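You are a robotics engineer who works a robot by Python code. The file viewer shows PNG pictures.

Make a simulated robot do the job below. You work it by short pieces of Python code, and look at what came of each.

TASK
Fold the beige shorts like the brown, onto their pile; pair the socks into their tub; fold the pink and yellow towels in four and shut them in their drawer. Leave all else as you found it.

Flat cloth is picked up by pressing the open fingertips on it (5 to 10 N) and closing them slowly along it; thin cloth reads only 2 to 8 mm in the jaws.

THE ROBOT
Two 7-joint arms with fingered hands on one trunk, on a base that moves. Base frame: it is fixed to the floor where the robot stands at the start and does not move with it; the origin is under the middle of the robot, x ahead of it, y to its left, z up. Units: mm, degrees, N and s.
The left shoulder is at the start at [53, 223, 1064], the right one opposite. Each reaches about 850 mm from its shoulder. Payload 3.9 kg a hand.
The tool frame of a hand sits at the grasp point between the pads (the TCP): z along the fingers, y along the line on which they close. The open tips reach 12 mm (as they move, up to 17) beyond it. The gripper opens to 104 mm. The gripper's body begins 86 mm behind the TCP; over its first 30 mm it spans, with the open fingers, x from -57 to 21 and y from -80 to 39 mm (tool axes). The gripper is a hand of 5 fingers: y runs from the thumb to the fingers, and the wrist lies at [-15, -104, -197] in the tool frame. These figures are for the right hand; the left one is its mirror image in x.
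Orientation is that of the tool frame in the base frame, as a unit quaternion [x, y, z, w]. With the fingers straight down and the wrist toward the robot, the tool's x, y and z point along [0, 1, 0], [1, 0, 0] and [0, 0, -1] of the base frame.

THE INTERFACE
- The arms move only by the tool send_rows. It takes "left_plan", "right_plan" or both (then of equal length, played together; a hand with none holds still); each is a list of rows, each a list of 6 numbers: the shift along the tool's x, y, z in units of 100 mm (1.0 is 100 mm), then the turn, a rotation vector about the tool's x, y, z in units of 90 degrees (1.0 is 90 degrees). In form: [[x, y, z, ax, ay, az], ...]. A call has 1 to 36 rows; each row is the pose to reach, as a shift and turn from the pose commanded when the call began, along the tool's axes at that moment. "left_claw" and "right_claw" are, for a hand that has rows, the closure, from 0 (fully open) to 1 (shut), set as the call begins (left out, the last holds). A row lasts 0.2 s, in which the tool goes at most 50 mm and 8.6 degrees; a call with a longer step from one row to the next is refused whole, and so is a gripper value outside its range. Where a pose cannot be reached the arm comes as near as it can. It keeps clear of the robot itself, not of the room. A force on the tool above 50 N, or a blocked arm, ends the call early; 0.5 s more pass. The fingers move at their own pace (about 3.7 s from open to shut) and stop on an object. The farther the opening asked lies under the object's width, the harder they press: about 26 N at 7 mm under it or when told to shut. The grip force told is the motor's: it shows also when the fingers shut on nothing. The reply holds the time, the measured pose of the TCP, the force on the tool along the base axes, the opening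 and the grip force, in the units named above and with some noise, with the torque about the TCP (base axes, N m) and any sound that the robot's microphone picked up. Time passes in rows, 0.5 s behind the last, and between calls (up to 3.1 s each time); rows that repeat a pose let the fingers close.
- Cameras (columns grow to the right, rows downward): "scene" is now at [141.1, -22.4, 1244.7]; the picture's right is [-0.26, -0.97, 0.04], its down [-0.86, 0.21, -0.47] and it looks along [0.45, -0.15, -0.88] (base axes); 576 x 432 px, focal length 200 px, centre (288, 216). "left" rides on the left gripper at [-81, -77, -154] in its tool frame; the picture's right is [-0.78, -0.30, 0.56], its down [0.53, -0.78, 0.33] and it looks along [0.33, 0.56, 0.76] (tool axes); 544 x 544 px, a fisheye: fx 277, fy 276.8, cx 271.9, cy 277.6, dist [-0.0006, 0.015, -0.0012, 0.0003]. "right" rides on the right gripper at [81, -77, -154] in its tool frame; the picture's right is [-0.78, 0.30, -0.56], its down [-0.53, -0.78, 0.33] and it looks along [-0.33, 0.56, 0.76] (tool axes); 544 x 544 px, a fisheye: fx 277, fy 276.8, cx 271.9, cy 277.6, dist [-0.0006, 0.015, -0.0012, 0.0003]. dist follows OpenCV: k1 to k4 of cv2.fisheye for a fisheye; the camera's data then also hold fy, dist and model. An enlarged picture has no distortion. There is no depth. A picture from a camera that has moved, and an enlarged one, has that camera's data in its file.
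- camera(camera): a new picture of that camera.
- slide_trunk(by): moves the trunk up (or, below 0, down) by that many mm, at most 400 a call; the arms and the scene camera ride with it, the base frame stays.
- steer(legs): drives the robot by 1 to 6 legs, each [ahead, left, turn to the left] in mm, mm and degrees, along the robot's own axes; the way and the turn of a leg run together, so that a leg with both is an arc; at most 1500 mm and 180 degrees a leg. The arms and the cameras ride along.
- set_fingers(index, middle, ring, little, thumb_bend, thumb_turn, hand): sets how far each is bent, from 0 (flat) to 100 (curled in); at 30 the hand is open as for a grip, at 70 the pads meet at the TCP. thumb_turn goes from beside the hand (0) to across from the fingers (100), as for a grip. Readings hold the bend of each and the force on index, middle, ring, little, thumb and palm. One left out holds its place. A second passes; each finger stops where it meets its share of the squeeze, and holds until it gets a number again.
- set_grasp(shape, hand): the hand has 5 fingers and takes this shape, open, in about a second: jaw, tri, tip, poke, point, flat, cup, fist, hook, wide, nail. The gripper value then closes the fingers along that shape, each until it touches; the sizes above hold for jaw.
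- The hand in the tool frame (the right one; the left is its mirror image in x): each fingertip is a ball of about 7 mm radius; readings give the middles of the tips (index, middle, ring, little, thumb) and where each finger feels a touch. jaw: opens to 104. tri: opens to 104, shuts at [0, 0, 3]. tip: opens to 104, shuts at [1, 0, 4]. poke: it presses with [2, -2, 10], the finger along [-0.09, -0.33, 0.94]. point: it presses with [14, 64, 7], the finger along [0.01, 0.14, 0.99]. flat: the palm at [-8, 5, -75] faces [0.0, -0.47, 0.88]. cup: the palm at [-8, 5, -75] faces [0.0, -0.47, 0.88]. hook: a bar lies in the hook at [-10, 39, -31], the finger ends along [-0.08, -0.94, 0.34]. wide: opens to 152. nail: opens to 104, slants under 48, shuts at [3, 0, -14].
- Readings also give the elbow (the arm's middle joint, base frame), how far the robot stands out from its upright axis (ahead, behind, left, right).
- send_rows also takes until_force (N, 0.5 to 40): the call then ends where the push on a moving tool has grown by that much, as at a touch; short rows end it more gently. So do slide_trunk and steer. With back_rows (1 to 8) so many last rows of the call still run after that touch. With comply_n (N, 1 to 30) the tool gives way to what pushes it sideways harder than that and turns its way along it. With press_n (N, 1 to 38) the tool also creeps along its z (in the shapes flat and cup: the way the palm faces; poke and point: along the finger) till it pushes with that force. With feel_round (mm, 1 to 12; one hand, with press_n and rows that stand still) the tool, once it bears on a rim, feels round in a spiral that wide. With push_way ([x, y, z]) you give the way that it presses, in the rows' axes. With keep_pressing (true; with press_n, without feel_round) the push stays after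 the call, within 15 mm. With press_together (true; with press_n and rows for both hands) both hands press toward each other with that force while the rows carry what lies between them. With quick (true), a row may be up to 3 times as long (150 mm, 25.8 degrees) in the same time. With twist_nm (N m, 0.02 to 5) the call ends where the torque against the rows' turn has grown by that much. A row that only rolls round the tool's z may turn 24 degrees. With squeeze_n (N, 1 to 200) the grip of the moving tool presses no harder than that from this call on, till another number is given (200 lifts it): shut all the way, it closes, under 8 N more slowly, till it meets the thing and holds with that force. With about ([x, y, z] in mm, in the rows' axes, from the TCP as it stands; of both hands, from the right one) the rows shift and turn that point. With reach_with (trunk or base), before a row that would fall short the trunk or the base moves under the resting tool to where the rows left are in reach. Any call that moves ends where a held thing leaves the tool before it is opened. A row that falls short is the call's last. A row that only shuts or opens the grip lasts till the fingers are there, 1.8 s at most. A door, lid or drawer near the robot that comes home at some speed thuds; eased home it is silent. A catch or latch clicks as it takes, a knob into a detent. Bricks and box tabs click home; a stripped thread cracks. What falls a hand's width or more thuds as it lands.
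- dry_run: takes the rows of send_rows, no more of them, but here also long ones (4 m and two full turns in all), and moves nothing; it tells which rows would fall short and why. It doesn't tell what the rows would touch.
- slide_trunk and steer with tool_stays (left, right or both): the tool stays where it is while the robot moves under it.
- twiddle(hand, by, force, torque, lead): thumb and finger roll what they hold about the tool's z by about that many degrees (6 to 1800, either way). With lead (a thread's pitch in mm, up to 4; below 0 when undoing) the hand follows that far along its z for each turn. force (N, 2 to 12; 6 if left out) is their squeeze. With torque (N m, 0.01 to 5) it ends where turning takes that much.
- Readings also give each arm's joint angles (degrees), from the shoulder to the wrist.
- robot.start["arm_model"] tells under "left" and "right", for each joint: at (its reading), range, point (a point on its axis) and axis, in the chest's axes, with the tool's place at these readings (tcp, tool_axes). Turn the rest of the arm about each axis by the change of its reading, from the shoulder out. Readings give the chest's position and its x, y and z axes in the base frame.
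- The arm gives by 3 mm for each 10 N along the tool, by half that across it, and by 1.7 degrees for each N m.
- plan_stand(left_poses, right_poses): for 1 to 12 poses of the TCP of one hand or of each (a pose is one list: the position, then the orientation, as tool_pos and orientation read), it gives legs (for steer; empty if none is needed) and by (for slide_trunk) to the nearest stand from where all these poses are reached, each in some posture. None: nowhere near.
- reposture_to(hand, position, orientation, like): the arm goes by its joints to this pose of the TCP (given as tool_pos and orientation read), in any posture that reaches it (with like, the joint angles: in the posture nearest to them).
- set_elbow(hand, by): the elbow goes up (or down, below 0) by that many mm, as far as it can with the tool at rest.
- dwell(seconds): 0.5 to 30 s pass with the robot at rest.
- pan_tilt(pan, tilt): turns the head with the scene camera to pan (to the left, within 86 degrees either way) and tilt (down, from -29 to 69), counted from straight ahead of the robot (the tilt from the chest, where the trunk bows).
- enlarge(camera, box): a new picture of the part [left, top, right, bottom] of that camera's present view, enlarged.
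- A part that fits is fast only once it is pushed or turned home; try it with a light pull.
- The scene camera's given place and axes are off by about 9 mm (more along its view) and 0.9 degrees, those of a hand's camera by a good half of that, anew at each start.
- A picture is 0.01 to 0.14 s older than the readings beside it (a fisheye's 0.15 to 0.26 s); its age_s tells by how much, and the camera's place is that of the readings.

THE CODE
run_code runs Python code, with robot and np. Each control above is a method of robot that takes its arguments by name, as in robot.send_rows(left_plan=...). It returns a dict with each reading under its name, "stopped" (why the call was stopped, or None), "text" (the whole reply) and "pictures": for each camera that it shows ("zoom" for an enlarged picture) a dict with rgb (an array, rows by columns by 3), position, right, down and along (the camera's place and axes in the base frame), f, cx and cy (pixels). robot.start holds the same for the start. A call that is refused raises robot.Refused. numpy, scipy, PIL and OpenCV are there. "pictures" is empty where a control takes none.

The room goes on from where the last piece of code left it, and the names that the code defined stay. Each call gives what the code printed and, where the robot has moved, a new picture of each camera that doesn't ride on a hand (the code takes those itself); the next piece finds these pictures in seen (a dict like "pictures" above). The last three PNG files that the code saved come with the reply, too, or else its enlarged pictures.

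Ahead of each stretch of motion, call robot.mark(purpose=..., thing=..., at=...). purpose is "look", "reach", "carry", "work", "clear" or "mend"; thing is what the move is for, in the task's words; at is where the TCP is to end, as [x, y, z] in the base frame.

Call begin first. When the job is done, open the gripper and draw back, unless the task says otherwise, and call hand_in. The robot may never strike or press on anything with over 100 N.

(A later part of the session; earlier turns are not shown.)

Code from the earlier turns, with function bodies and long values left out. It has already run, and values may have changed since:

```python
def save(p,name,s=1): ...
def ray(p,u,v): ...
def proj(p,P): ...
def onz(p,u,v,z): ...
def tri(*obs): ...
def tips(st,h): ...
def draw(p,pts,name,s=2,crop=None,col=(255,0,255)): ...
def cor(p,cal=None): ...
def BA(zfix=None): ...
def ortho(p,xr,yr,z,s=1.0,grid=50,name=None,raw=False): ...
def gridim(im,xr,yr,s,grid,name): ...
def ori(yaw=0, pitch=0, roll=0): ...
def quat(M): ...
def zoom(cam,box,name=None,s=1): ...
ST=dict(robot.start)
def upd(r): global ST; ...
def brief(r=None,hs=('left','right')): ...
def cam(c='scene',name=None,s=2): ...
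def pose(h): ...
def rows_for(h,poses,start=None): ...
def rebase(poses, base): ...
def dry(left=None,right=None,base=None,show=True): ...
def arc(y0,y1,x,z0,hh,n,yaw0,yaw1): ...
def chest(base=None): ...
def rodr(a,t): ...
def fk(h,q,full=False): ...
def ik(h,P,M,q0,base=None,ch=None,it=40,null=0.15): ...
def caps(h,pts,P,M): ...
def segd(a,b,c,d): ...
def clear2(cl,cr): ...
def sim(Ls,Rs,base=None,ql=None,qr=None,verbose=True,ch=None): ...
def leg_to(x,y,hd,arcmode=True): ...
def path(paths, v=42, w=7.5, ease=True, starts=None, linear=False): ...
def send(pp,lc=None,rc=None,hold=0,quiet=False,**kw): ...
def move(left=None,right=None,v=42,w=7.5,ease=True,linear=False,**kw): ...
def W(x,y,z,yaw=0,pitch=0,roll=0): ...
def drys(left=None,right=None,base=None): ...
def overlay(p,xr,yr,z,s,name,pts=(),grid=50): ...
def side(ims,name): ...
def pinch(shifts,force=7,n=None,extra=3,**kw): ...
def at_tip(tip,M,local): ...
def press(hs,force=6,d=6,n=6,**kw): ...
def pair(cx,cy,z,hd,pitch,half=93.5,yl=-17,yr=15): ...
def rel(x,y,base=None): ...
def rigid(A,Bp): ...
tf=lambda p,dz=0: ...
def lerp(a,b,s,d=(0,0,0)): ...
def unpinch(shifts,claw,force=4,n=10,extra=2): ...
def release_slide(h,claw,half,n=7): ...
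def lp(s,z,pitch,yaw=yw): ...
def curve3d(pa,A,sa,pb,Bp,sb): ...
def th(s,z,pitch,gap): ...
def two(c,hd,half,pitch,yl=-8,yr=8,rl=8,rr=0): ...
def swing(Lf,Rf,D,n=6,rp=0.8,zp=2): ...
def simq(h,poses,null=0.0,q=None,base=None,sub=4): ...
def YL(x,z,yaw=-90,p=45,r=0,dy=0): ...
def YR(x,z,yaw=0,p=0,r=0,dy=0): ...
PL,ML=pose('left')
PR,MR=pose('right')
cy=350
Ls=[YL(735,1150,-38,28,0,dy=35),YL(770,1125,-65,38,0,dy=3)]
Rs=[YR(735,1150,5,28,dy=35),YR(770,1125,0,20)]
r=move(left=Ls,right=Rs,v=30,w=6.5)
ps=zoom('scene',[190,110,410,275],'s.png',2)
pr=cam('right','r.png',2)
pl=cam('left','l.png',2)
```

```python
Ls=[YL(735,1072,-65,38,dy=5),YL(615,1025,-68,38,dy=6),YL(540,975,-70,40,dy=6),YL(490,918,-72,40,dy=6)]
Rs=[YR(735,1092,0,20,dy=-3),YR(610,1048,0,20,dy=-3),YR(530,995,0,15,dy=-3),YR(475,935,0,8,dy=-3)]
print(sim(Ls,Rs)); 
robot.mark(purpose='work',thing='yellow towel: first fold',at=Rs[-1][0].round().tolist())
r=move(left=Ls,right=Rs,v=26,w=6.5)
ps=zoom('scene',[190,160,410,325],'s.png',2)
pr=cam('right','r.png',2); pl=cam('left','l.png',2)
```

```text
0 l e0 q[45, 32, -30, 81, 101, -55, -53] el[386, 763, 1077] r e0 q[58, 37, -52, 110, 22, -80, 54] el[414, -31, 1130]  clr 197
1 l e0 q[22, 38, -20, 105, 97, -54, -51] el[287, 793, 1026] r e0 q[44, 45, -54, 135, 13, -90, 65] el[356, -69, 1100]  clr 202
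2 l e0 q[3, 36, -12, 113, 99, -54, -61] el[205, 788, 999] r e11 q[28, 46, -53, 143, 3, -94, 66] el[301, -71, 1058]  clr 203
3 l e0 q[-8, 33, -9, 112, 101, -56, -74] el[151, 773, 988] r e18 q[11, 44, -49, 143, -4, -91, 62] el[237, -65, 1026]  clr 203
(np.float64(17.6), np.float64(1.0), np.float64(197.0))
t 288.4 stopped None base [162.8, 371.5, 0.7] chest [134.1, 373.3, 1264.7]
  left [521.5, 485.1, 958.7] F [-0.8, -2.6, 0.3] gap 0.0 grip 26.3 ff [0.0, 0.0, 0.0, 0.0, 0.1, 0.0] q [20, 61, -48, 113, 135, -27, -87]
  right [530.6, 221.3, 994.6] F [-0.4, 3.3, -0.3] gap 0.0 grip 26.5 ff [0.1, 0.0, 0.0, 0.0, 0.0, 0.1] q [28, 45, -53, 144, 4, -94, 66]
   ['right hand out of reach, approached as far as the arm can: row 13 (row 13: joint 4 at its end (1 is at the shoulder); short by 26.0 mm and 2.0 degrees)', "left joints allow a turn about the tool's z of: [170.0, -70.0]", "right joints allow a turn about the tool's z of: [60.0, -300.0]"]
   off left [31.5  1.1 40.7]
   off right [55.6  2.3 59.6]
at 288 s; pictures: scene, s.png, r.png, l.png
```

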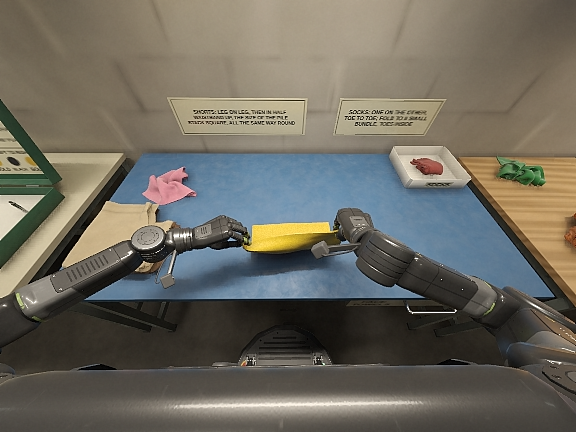

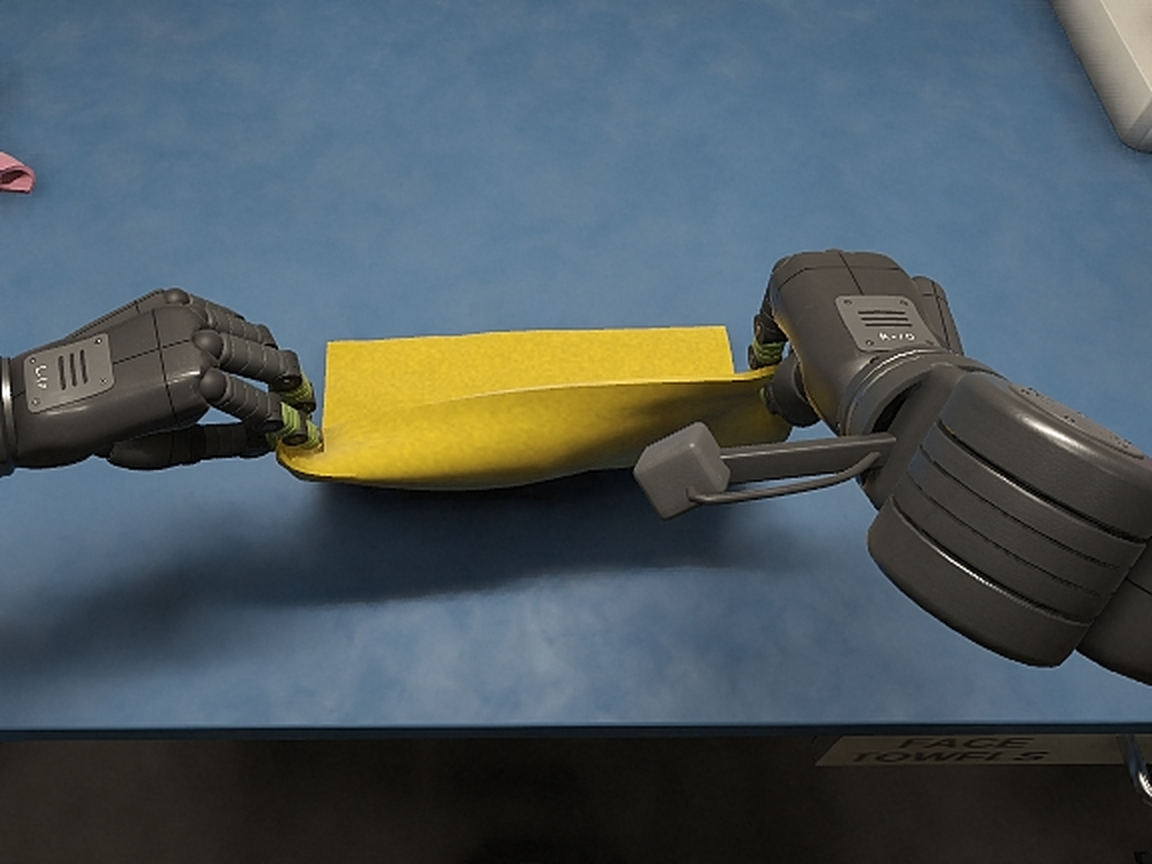

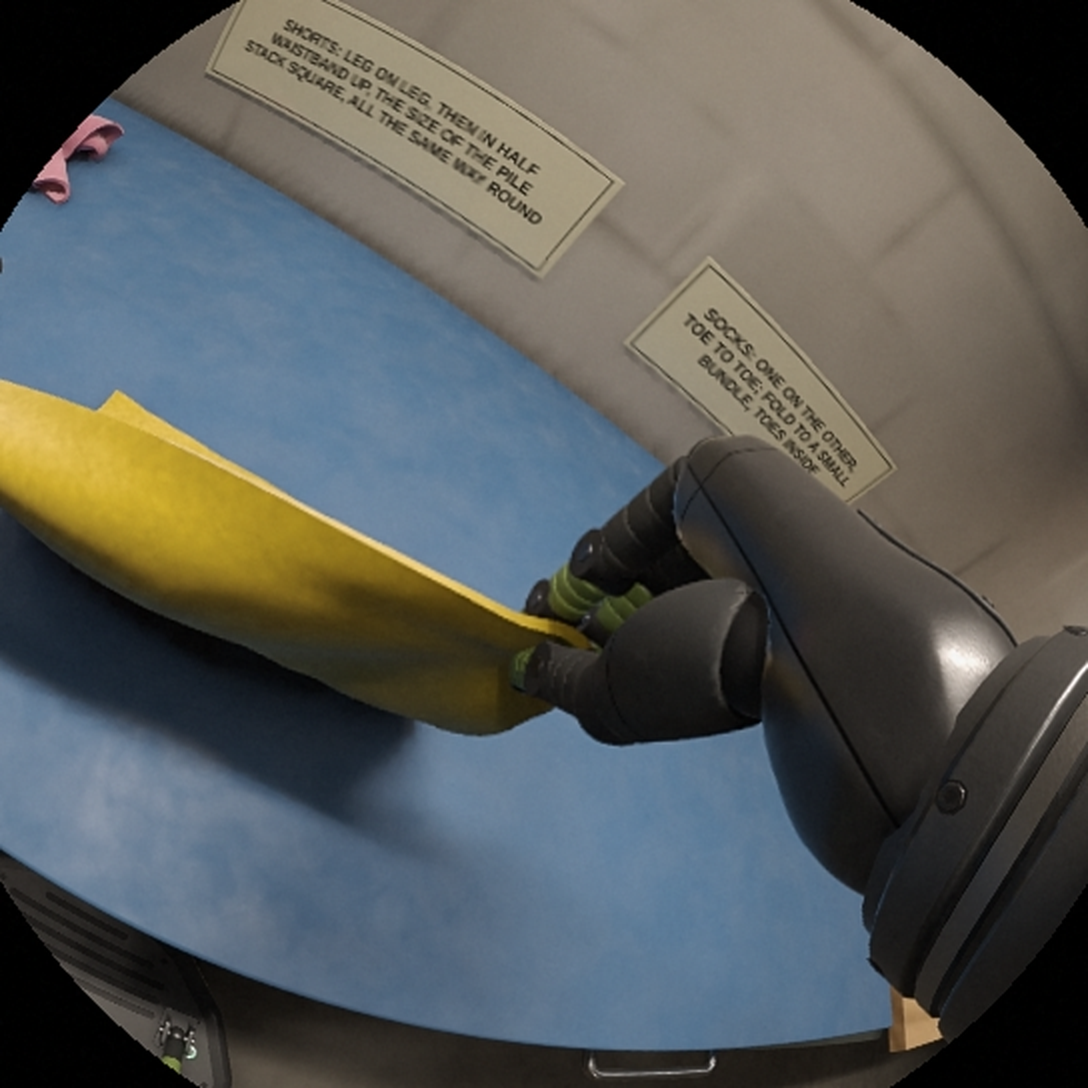

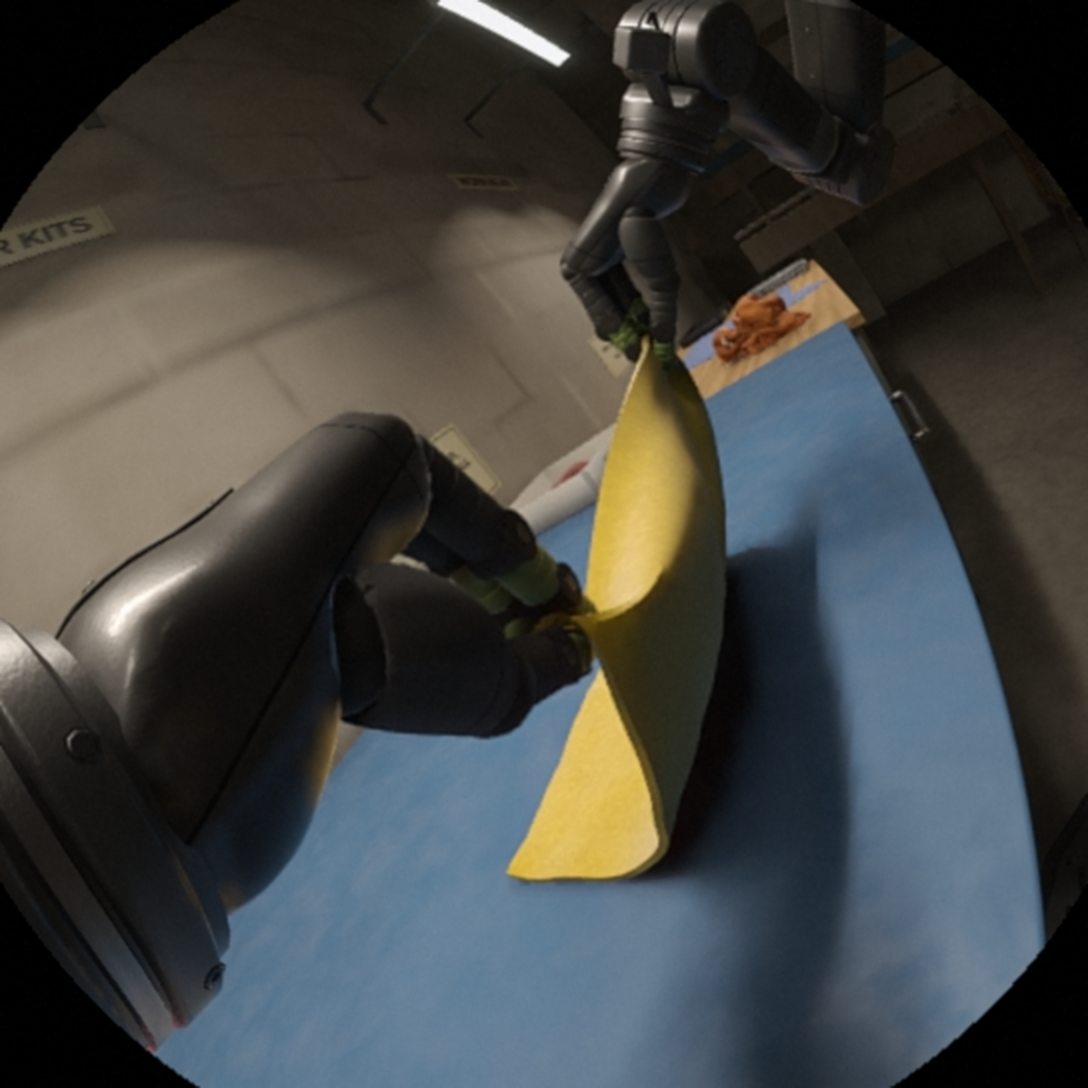

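```python
za=zoom('scene',[225,218,275,256],'za.png',2)
zb=zoom('right',[0,150,130,280],'zb.png',2)
cL=onz(cor(ps),328/2,342/2,826); cR=onz(cor(ps),725/2,326/2,826)
print(cL,cR,np.linalg.norm(np.array(cL)-cR))
print(tri((cor(ps),328/2,342/2),(cor(pl),508/2,872/2),(cor(pr),118/2,391/2)))
print(tips(ST,'left').round(),tips(ST,'right').round())
```

```text
[673.89994954 497.65507173 826.        ] [688.76732851 201.42995404 826.        ] 296.59797590045116
(array([669.3, 494.5, 831. ]), [2.2, 1.0, 2.0])
[[518. 475. 959.]
 [533. 483. 958.]
 [547. 494. 959.]
 [560. 505. 969.]
 [521. 486. 955.]] [[ 537.  227.  991.]
 [ 532.  209.  991.]
 [ 531.  194.  995.]
 [ 528.  179. 1007.]
 [ 526.  222.  990.]]
at 288 s; pictures: za.png, zb.png
```

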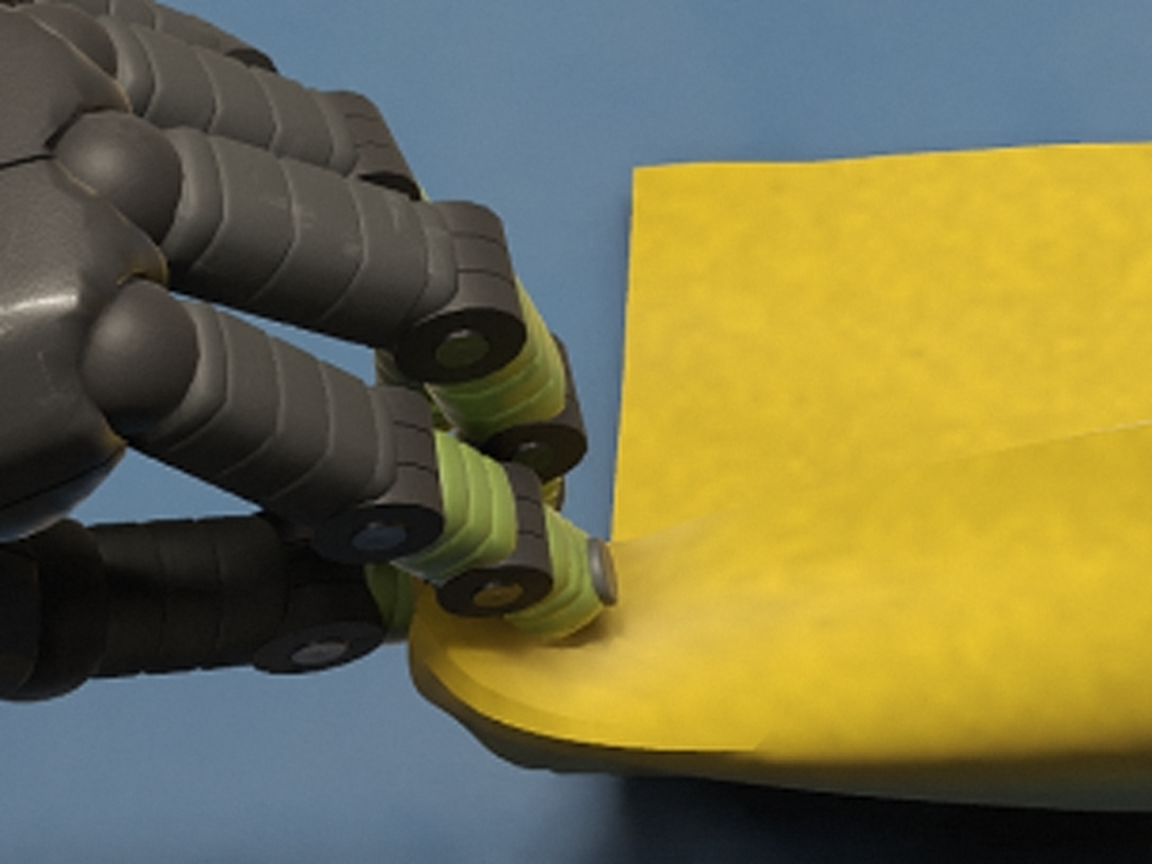

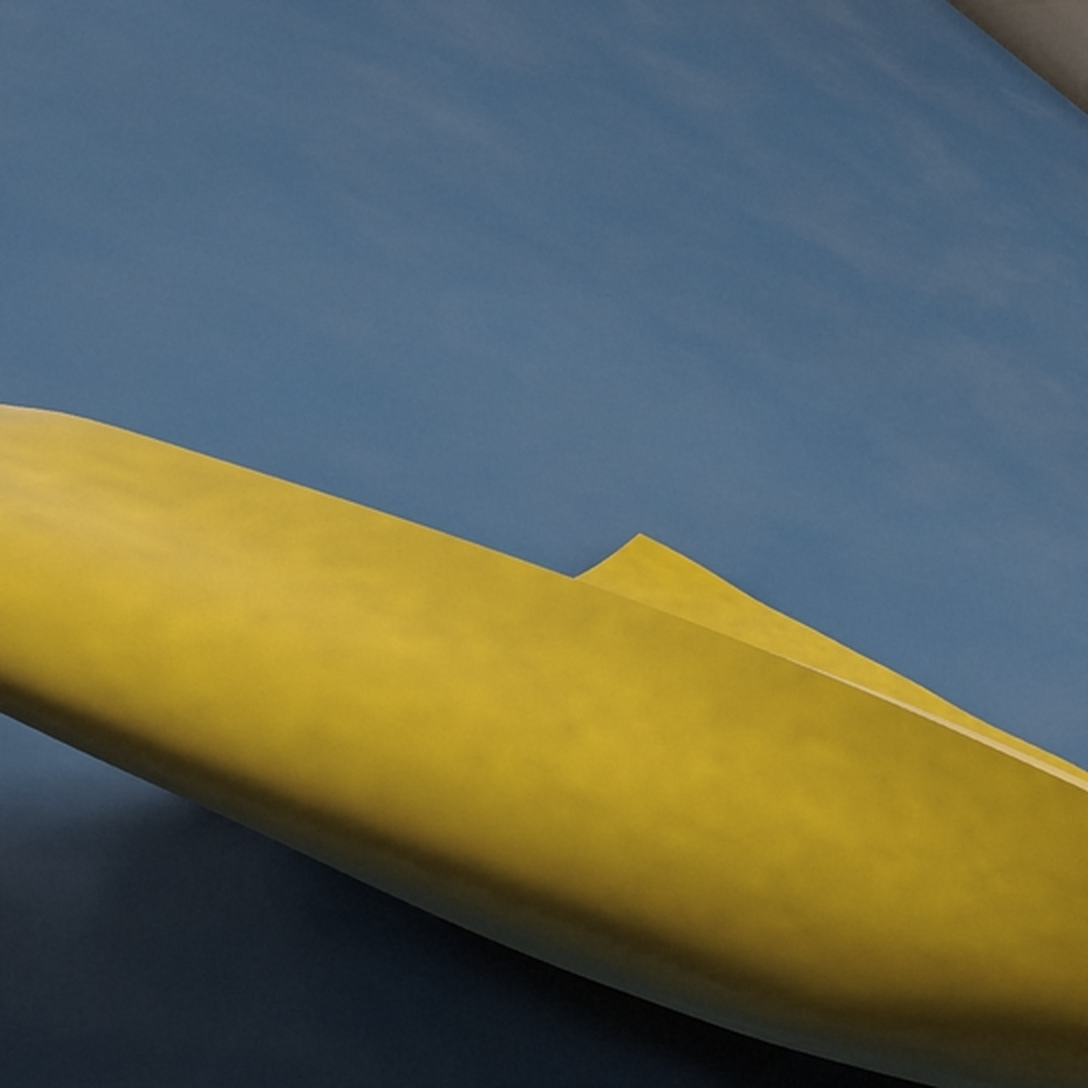

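```python
Ls=[W(548,483,938,-72,40),W(598,482,915,-75,42),W(638,482,880,-78,44),W(658,482,848,-80,45)]
Rs=[W(558,222,955,2,5),W(610,221,928,3,-8),W(649,220,886,3,-18),W(667,220,850,3,-25)]
print(sim(Ls,Rs)); drys(Ls,Rs)
```

```text
0 l e0 q[6, 38, -19, 105, 106, -51, -71] el[217, 796, 1007] r e0 q[34, 45, -54, 132, 17, -88, 63] el[321, -68, 1070]  clr 193
1 l e0 q[14, 26, -14, 88, 103, -66, -79] el[259, 737, 981] r e0 q[49, 42, -63, 112, 37, -82, 59] el[376, -54, 1107]  clr 190
2 l e0 q[23, 19, -12, 67, 103, -75, -91] el[308, 700, 984] r e0 q[56, 36, -70, 92, 48, -77, 50] el[409, -23, 1116]  clr 186
3 l e0 q[30, 14, -10, 49, 101, -81, -101] el[345, 675, 998] r e0 q[57, 29, -71, 76, 54, -76, 42] el[427, 10, 1111]  clr 183
(np.float64(0.0), np.float64(12.2), np.float64(183.0))
every row is in reach
at 288 s; pictures: scene
```

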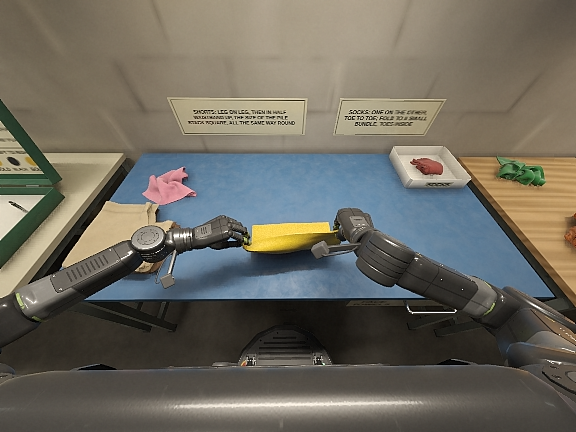

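```python
robot.mark(purpose='work',thing='yellow towel: first fold',at=Rs[-1][0].round().tolist())
r=move(left=Ls,right=Rs,v=20,w=5)
ps=zoom('scene',[215,190,375,310],'s.png',2)
pr=cam('right','r.png',2); pl=cam('left','l.png',2)
```

```text
t 291.4 stopped None base [162.8, 371.5, 0.7] chest [136.3, 373.0, 1263.9]
  left [658.7, 482.6, 847.2] F [-0.7, -0.7, -0.1] gap 0.0 grip 25.7 ff [0.0, 0.0, 0.0, 0.0, 0.1, 0.1] q [37, 28, -47, 50, 137, -67, -109]
  right [668.3, 218.6, 850.3] F [-0.8, 1.6, 0.6] gap 0.0 grip 26.0 ff [0.0, 0.0, 0.1, 0.1, 0.0, 0.1] q [47, 24, -52, 77, 41, -85, 35]
   ["left joints allow a turn about the tool's z of: [40.0, -90.0]", "right joints allow a turn about the tool's z of: [90.0, -80.0]"]
at 292 s; pictures: scene, s.png, r.png, l.png
```

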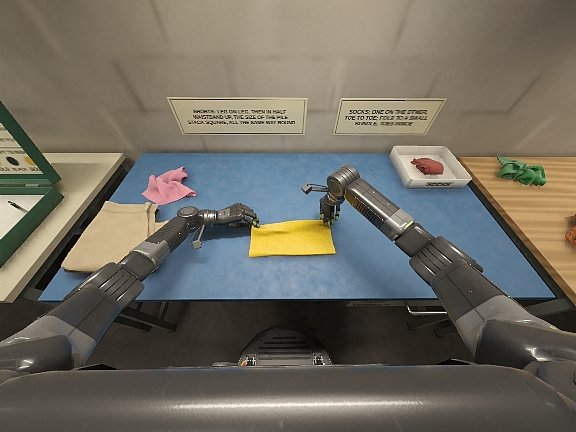

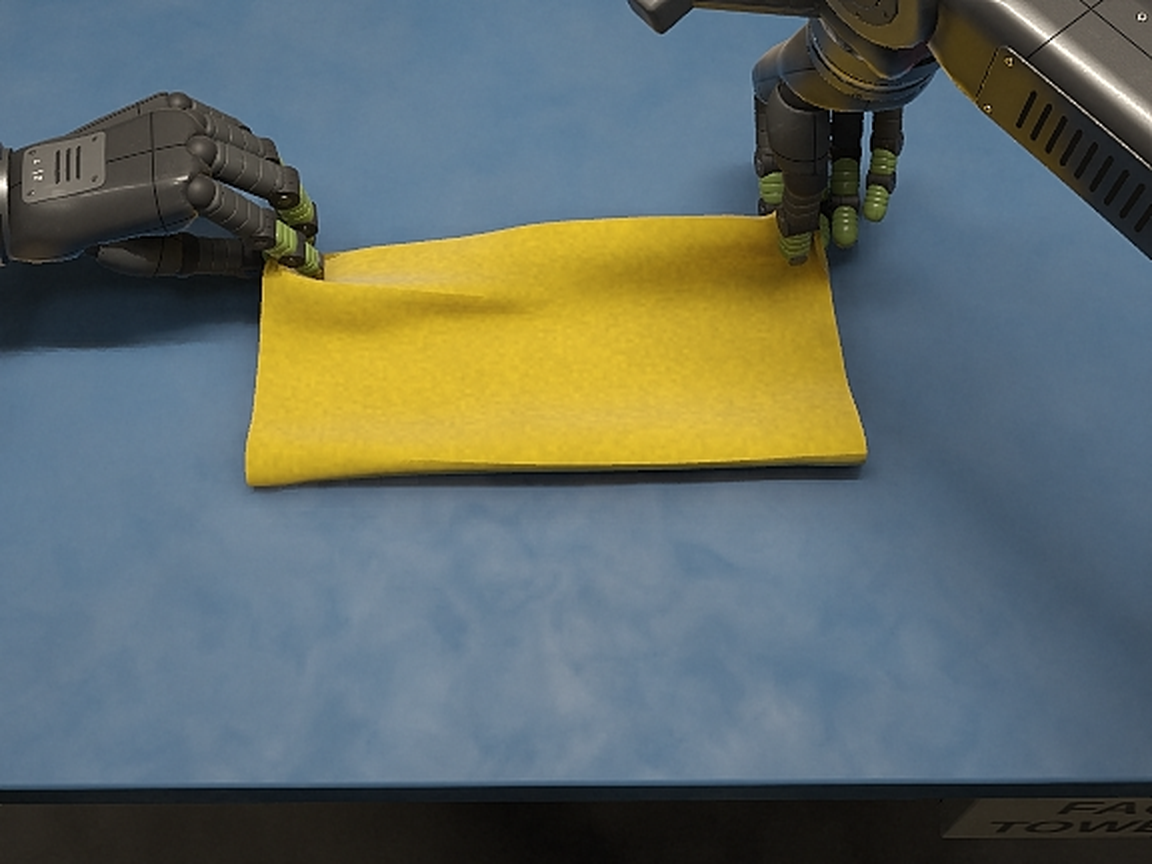

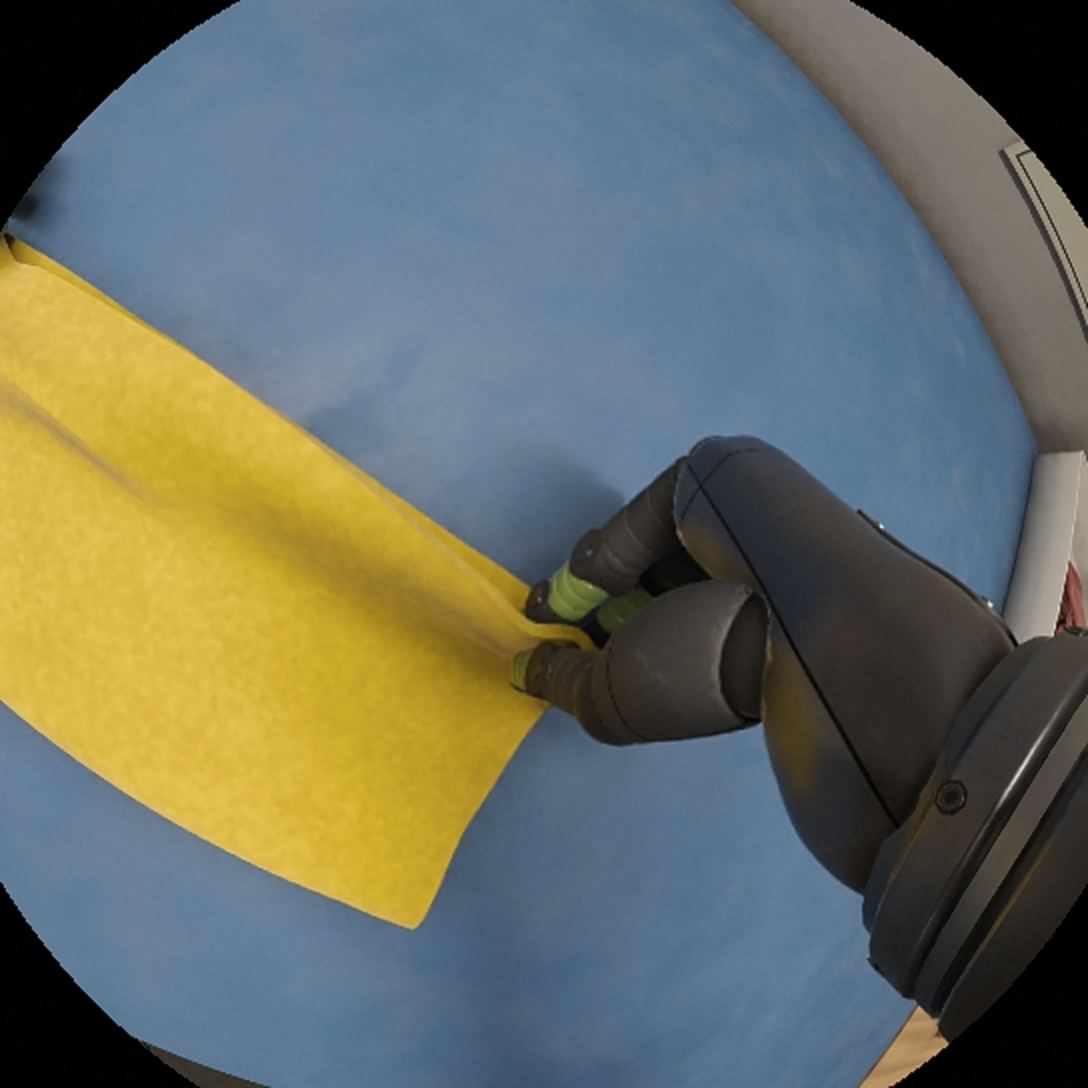

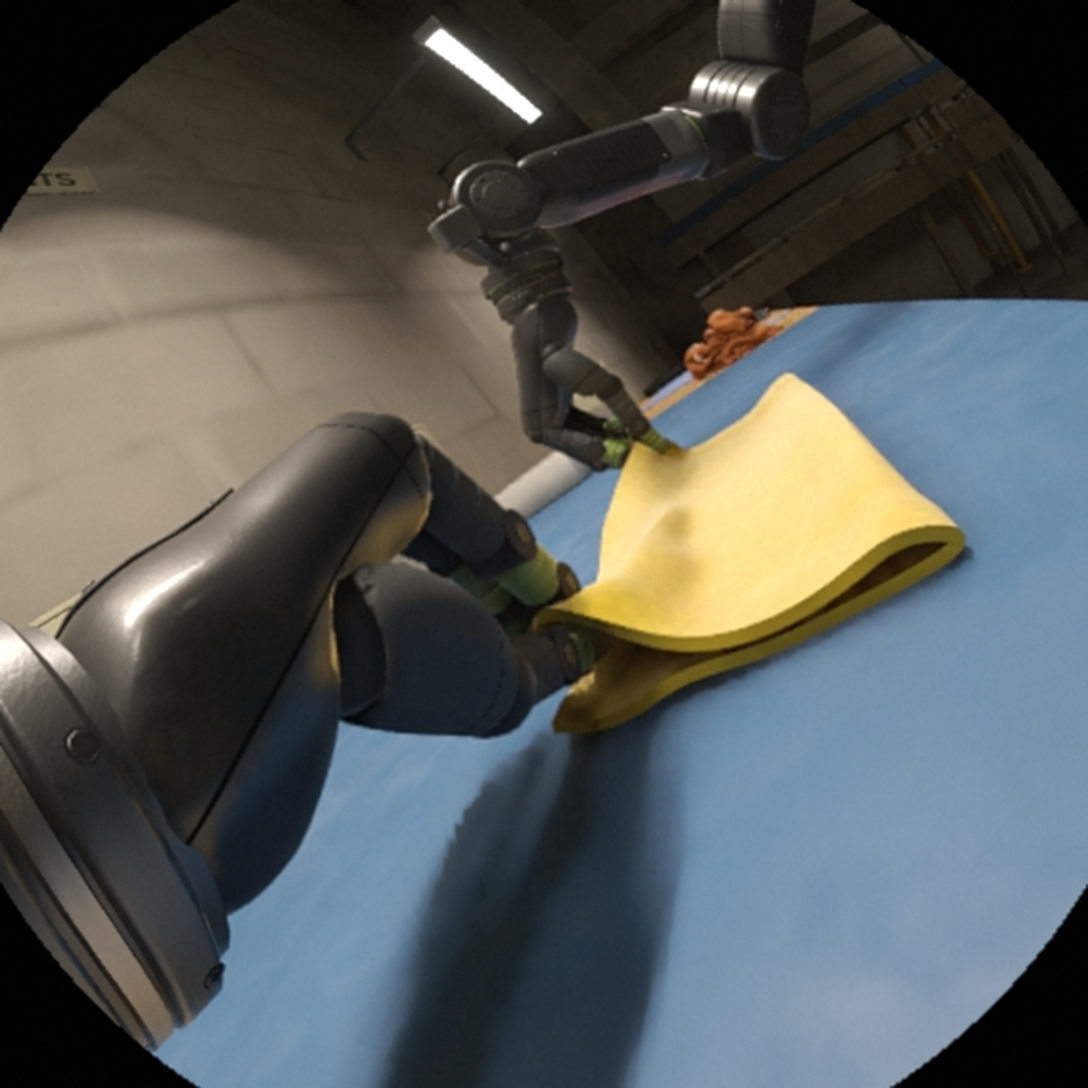

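```python
print('lower L corner',onz(cor(pl),555/2,727/2,825))
print('fold L',onz(cor(ps),250/2,484/2,830),'fold R',onz(cor(ps),866/2,460/2,830))
P,M=pose('left')
rel_=release_slide('left',0.8,9,n=5)
P2=rel_[-1][0]
out=path({'left':[(P2+[-4,30,2],M),(P2+[-10,55,25],M)]},v=14,starts={'left':rel_[-1]})['left']
robot.mark(purpose='clear',thing='yellow towel',at=out[-1][0].round().tolist())
r=send({'left':rel_+[rel_[-1]]+out},lc=0.8)
ps=zoom('scene',[215,190,375,310],'s.png',2)
pl=cam('left','l.png',2)
```

```text
lower L corner [676.69098565 489.65064134 825.        ]
fold L [538.16053573 492.70262344 830.        ] fold R [550.49509545 196.26285161 830.        ]
t 294.9 stopped None base [162.8, 371.5, 0.7] chest [136.3, 373.3, 1264.2]
  left [650.1, 532.3, 878.9] F [-0.7, 0.7, 0.0] gap 20.3 grip 0.1 ff [0.0, 0.1, 0.0, 0.0, 0.1, 0.1] q [36, 36, -46, 57, 139, -69, -106]
   ["left joints allow a turn about the tool's z of: [80.0, -100.0]"]
at 295 s; pictures: scene, s.png, l.png
```

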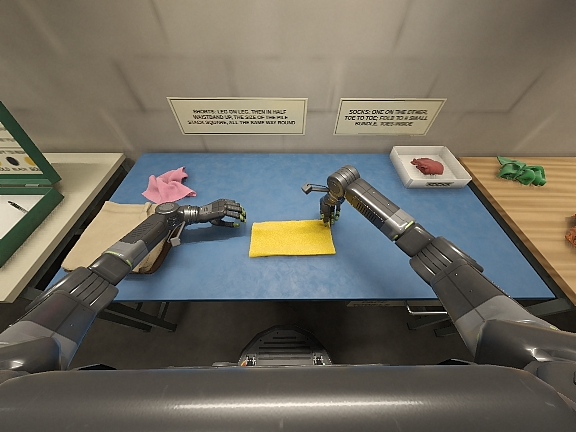

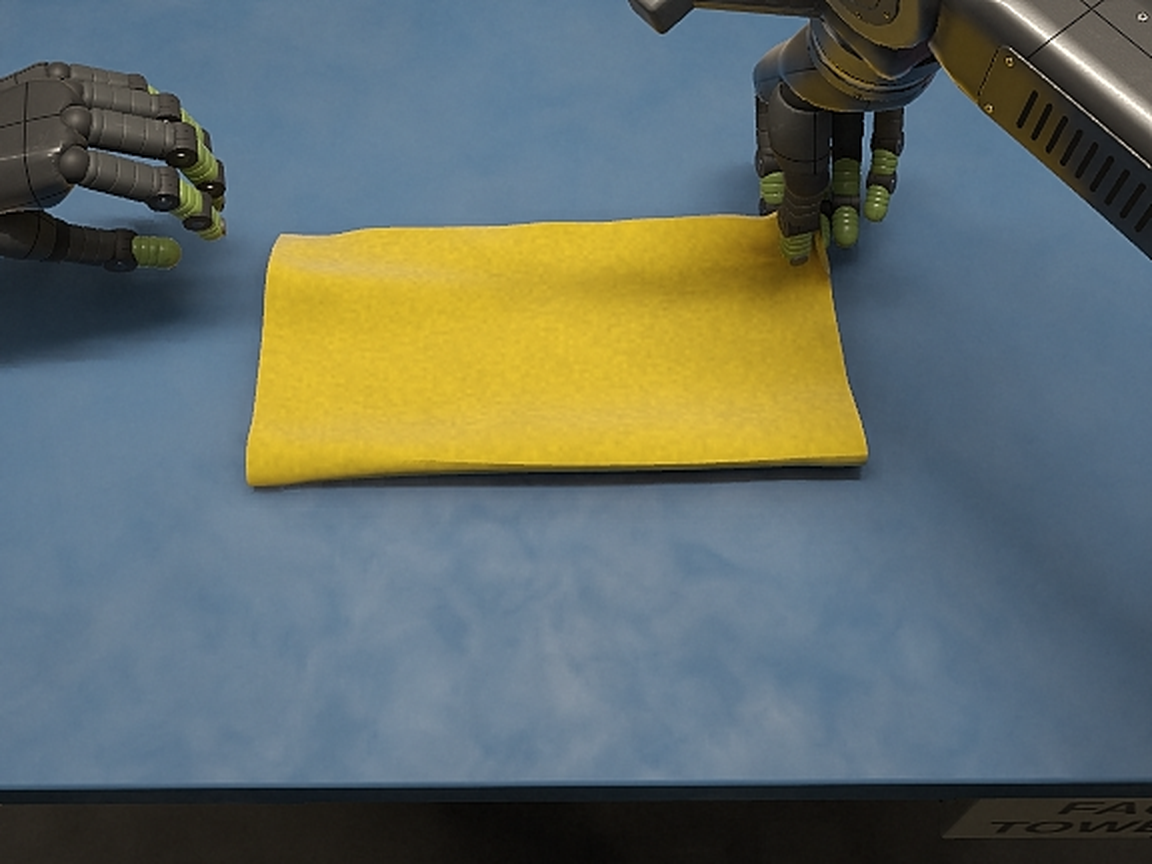

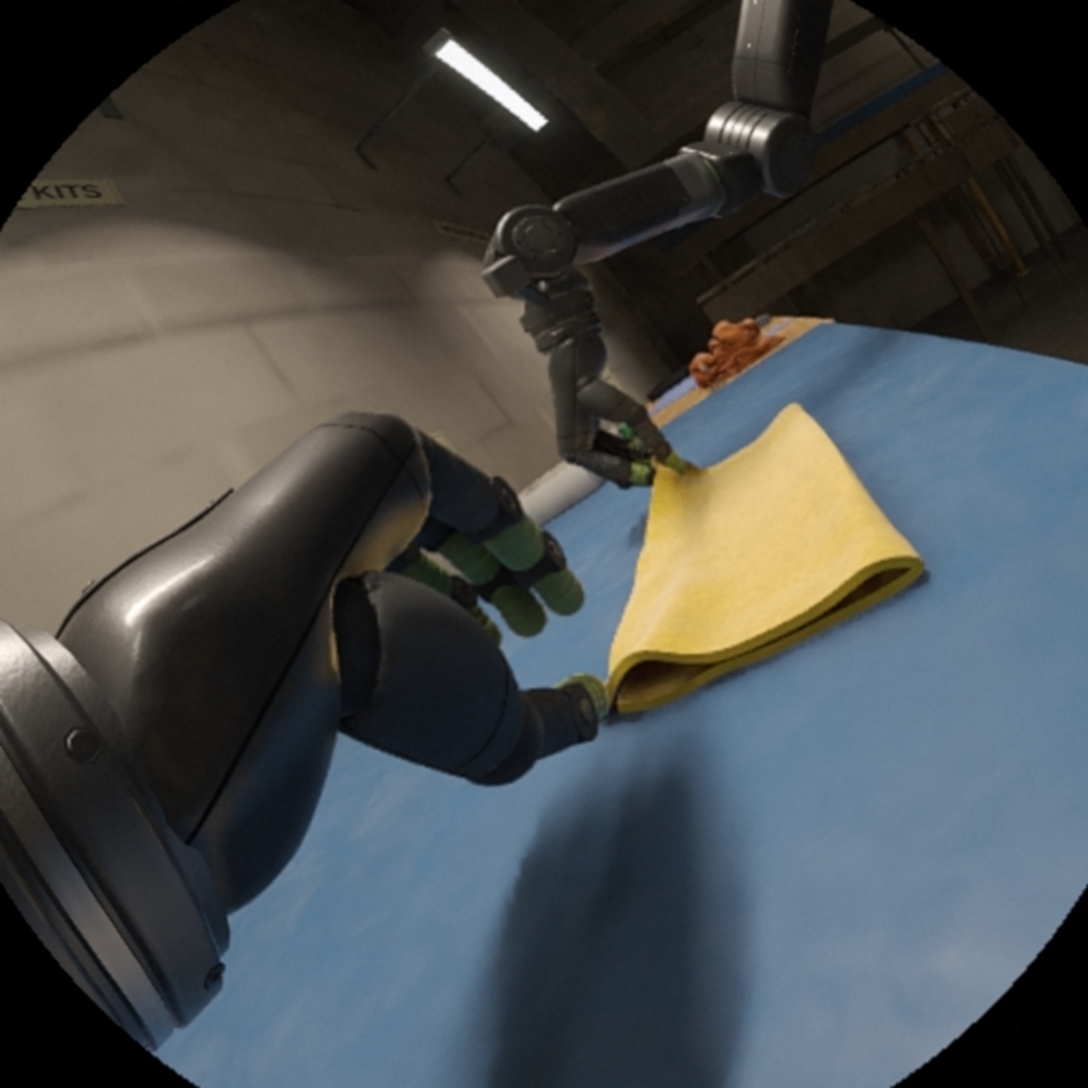

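```python
P,M=pose('right'); PL,ML=pose('left')
rel_=[(P+np.array([9,0,2])*(i+1)/5,M) for i in range(5)]
P2=rel_[-1][0]
o1=path({'right':[(P2+[22,-4,-1],M),(P2+[30,-8,25],ori(3,-20))]},v=12,starts={'right':rel_[-1]},ease=False)['right']
Rp=rel_+[rel_[-1]]+o1
n1=len(Rp)
Lend=W(612,440,945,-87,12); Rend=W(560,60,985,0,15)
o2=path({'right':[W(680,185,935,3,-8),Rend],'left':[W(635,505,925,-83,32),Lend]},v=36,w=7,starts={'right':Rp[-1],'left':(PL,ML)})
print(sim([o2['left'][-1]],[o2['right'][-1]]))
robot.mark(purpose='clear',thing='yellow towel',at=Rend[0].round().tolist())
r=send({'right':Rp+o2['right'],'left':[(PL,ML)]*n1+o2['left']},rc=0.8,lc=0.2)
ps=zoom('scene',[215,190,375,310],'s.png',2)
pl=cam('left','l.png',2)
```

```text
0 l e0 q[49, 36, -56, 91, 94, -62, -51] el[387, 777, 1092] r e0 q[10, 82, -34, 135, 17, -53, 73] el[205, -171, 1213]  clr 309
(np.float64(0.0), np.float64(9.2), np.float64(309.0))
t 300.0 stopped None base [162.9, 371.5, 0.7] chest [135.0, 371.6, 1263.9]
  right [559.8, 59.8, 983.6] F [-0.5, -0.1, 0.1] gap 23.4 grip 0.0 ff [0.1, 0.0, 0.1, 0.0, 0.0, 0.1] q [7, 81, -30, 135, 18, -54, 71]
  left [611.7, 438.6, 945.4] F [-0.8, 0.2, 0.0] gap 85.1 grip 0.1 ff [0.0, 0.1, 0.0, 0.0, 0.0, 0.0] q [60, 40, -73, 91, 105, -52, -54]
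   ["left joints allow a turn about the tool's z of: [140.0, -190.0]", "right joints allow a turn about the tool's z of: [60.0, -30.0]"]
at 300 s; pictures: scene, s.png, l.png
```

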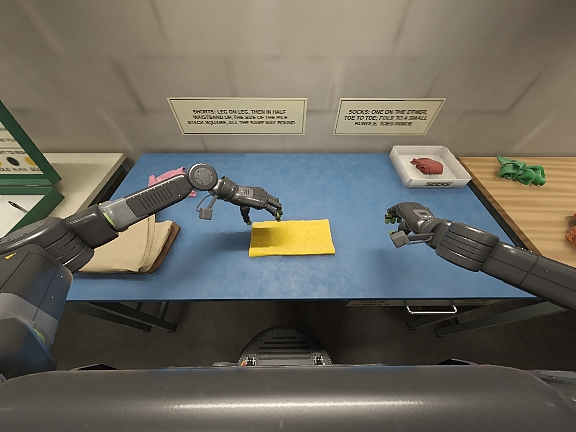

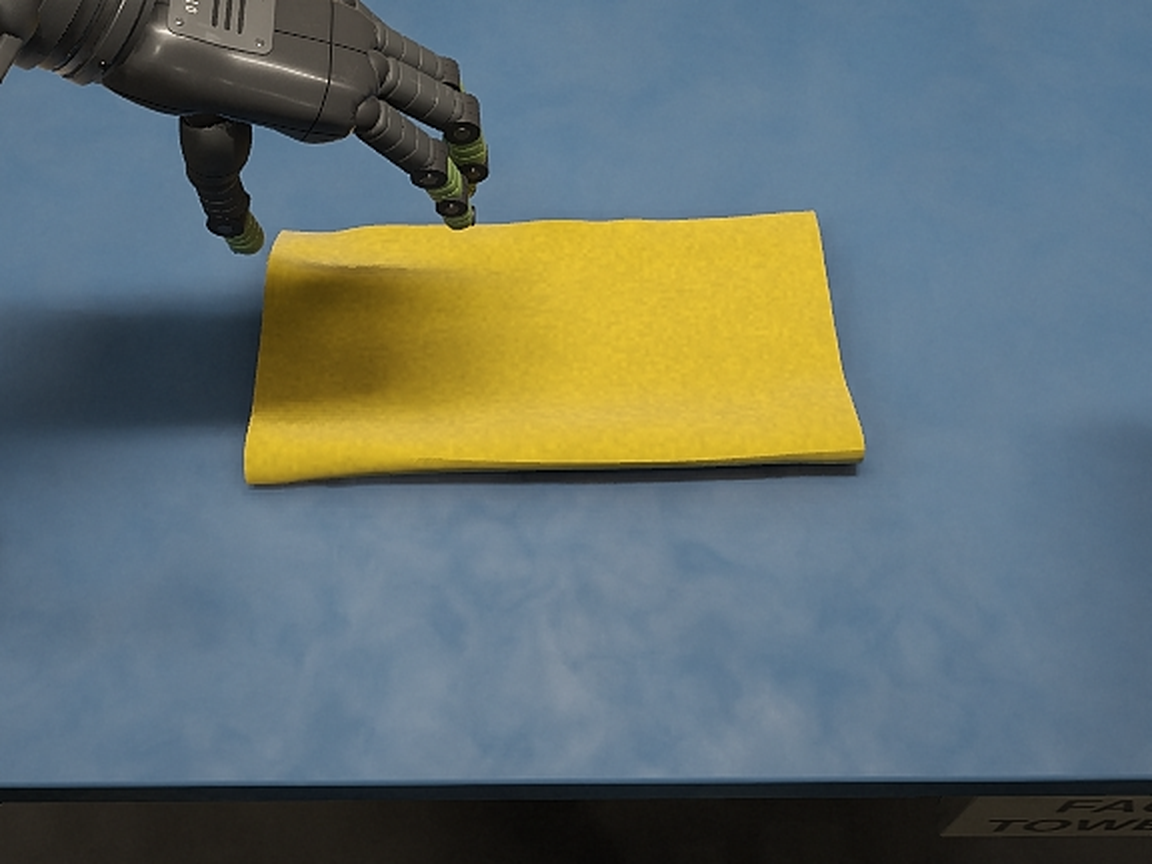

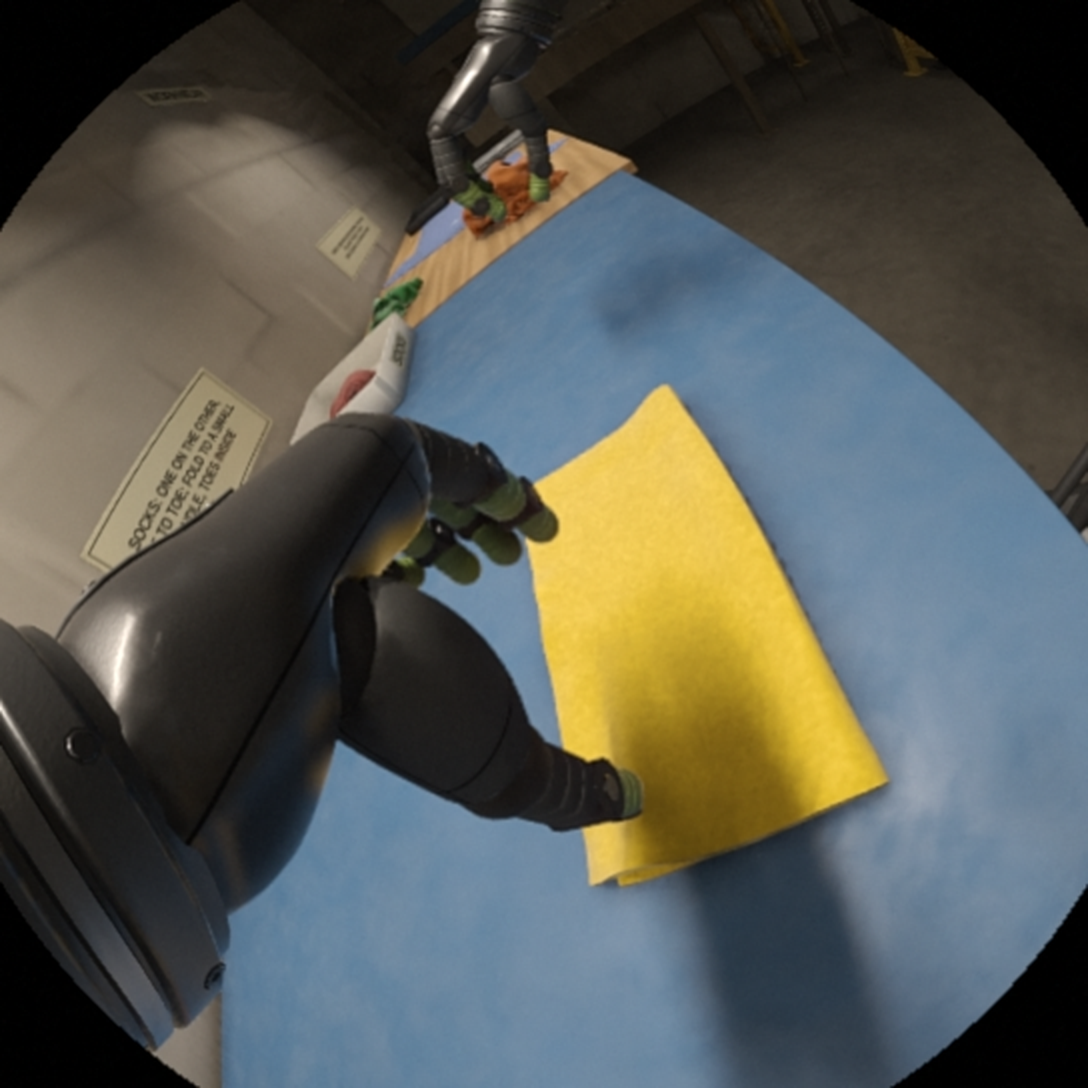

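```python
C=[onz(cor(ps),u/2,v/2,z) for u,v,z in[(247,482,832),(863,458,832),(815,212,834),(278,232,838)]]
print(np.round(C),np.mean(C,0))
print(tri((cor(ps),278/2,232/2),(cor(pl),590/2,884/2)),tri((cor(ps),247/2,480/2),(cor(pl),887/2,781/2)),tri((cor(ps),863/2,456/2),(cor(pl),667/2,386/2)))
zd=zoom('scene',[335,270,535,350],'zd.png',2)
pr=cam('right','r.png',2)
```

```text
[[538. 493. 832.]
 [550. 197. 832.]
 [696. 202. 834.]
 [680. 492. 838.]] [615.9391182  345.93518062 834.        ]
(array([683.9, 492.3, 834.2]), [1.1, 1.1]) (array([541.2, 493.3, 828.4]), [0.8, 0.8]) (array([550.4, 197.6, 838.5]), [2.5, 2.5])
at 300 s; pictures: zd.png, r.png
```

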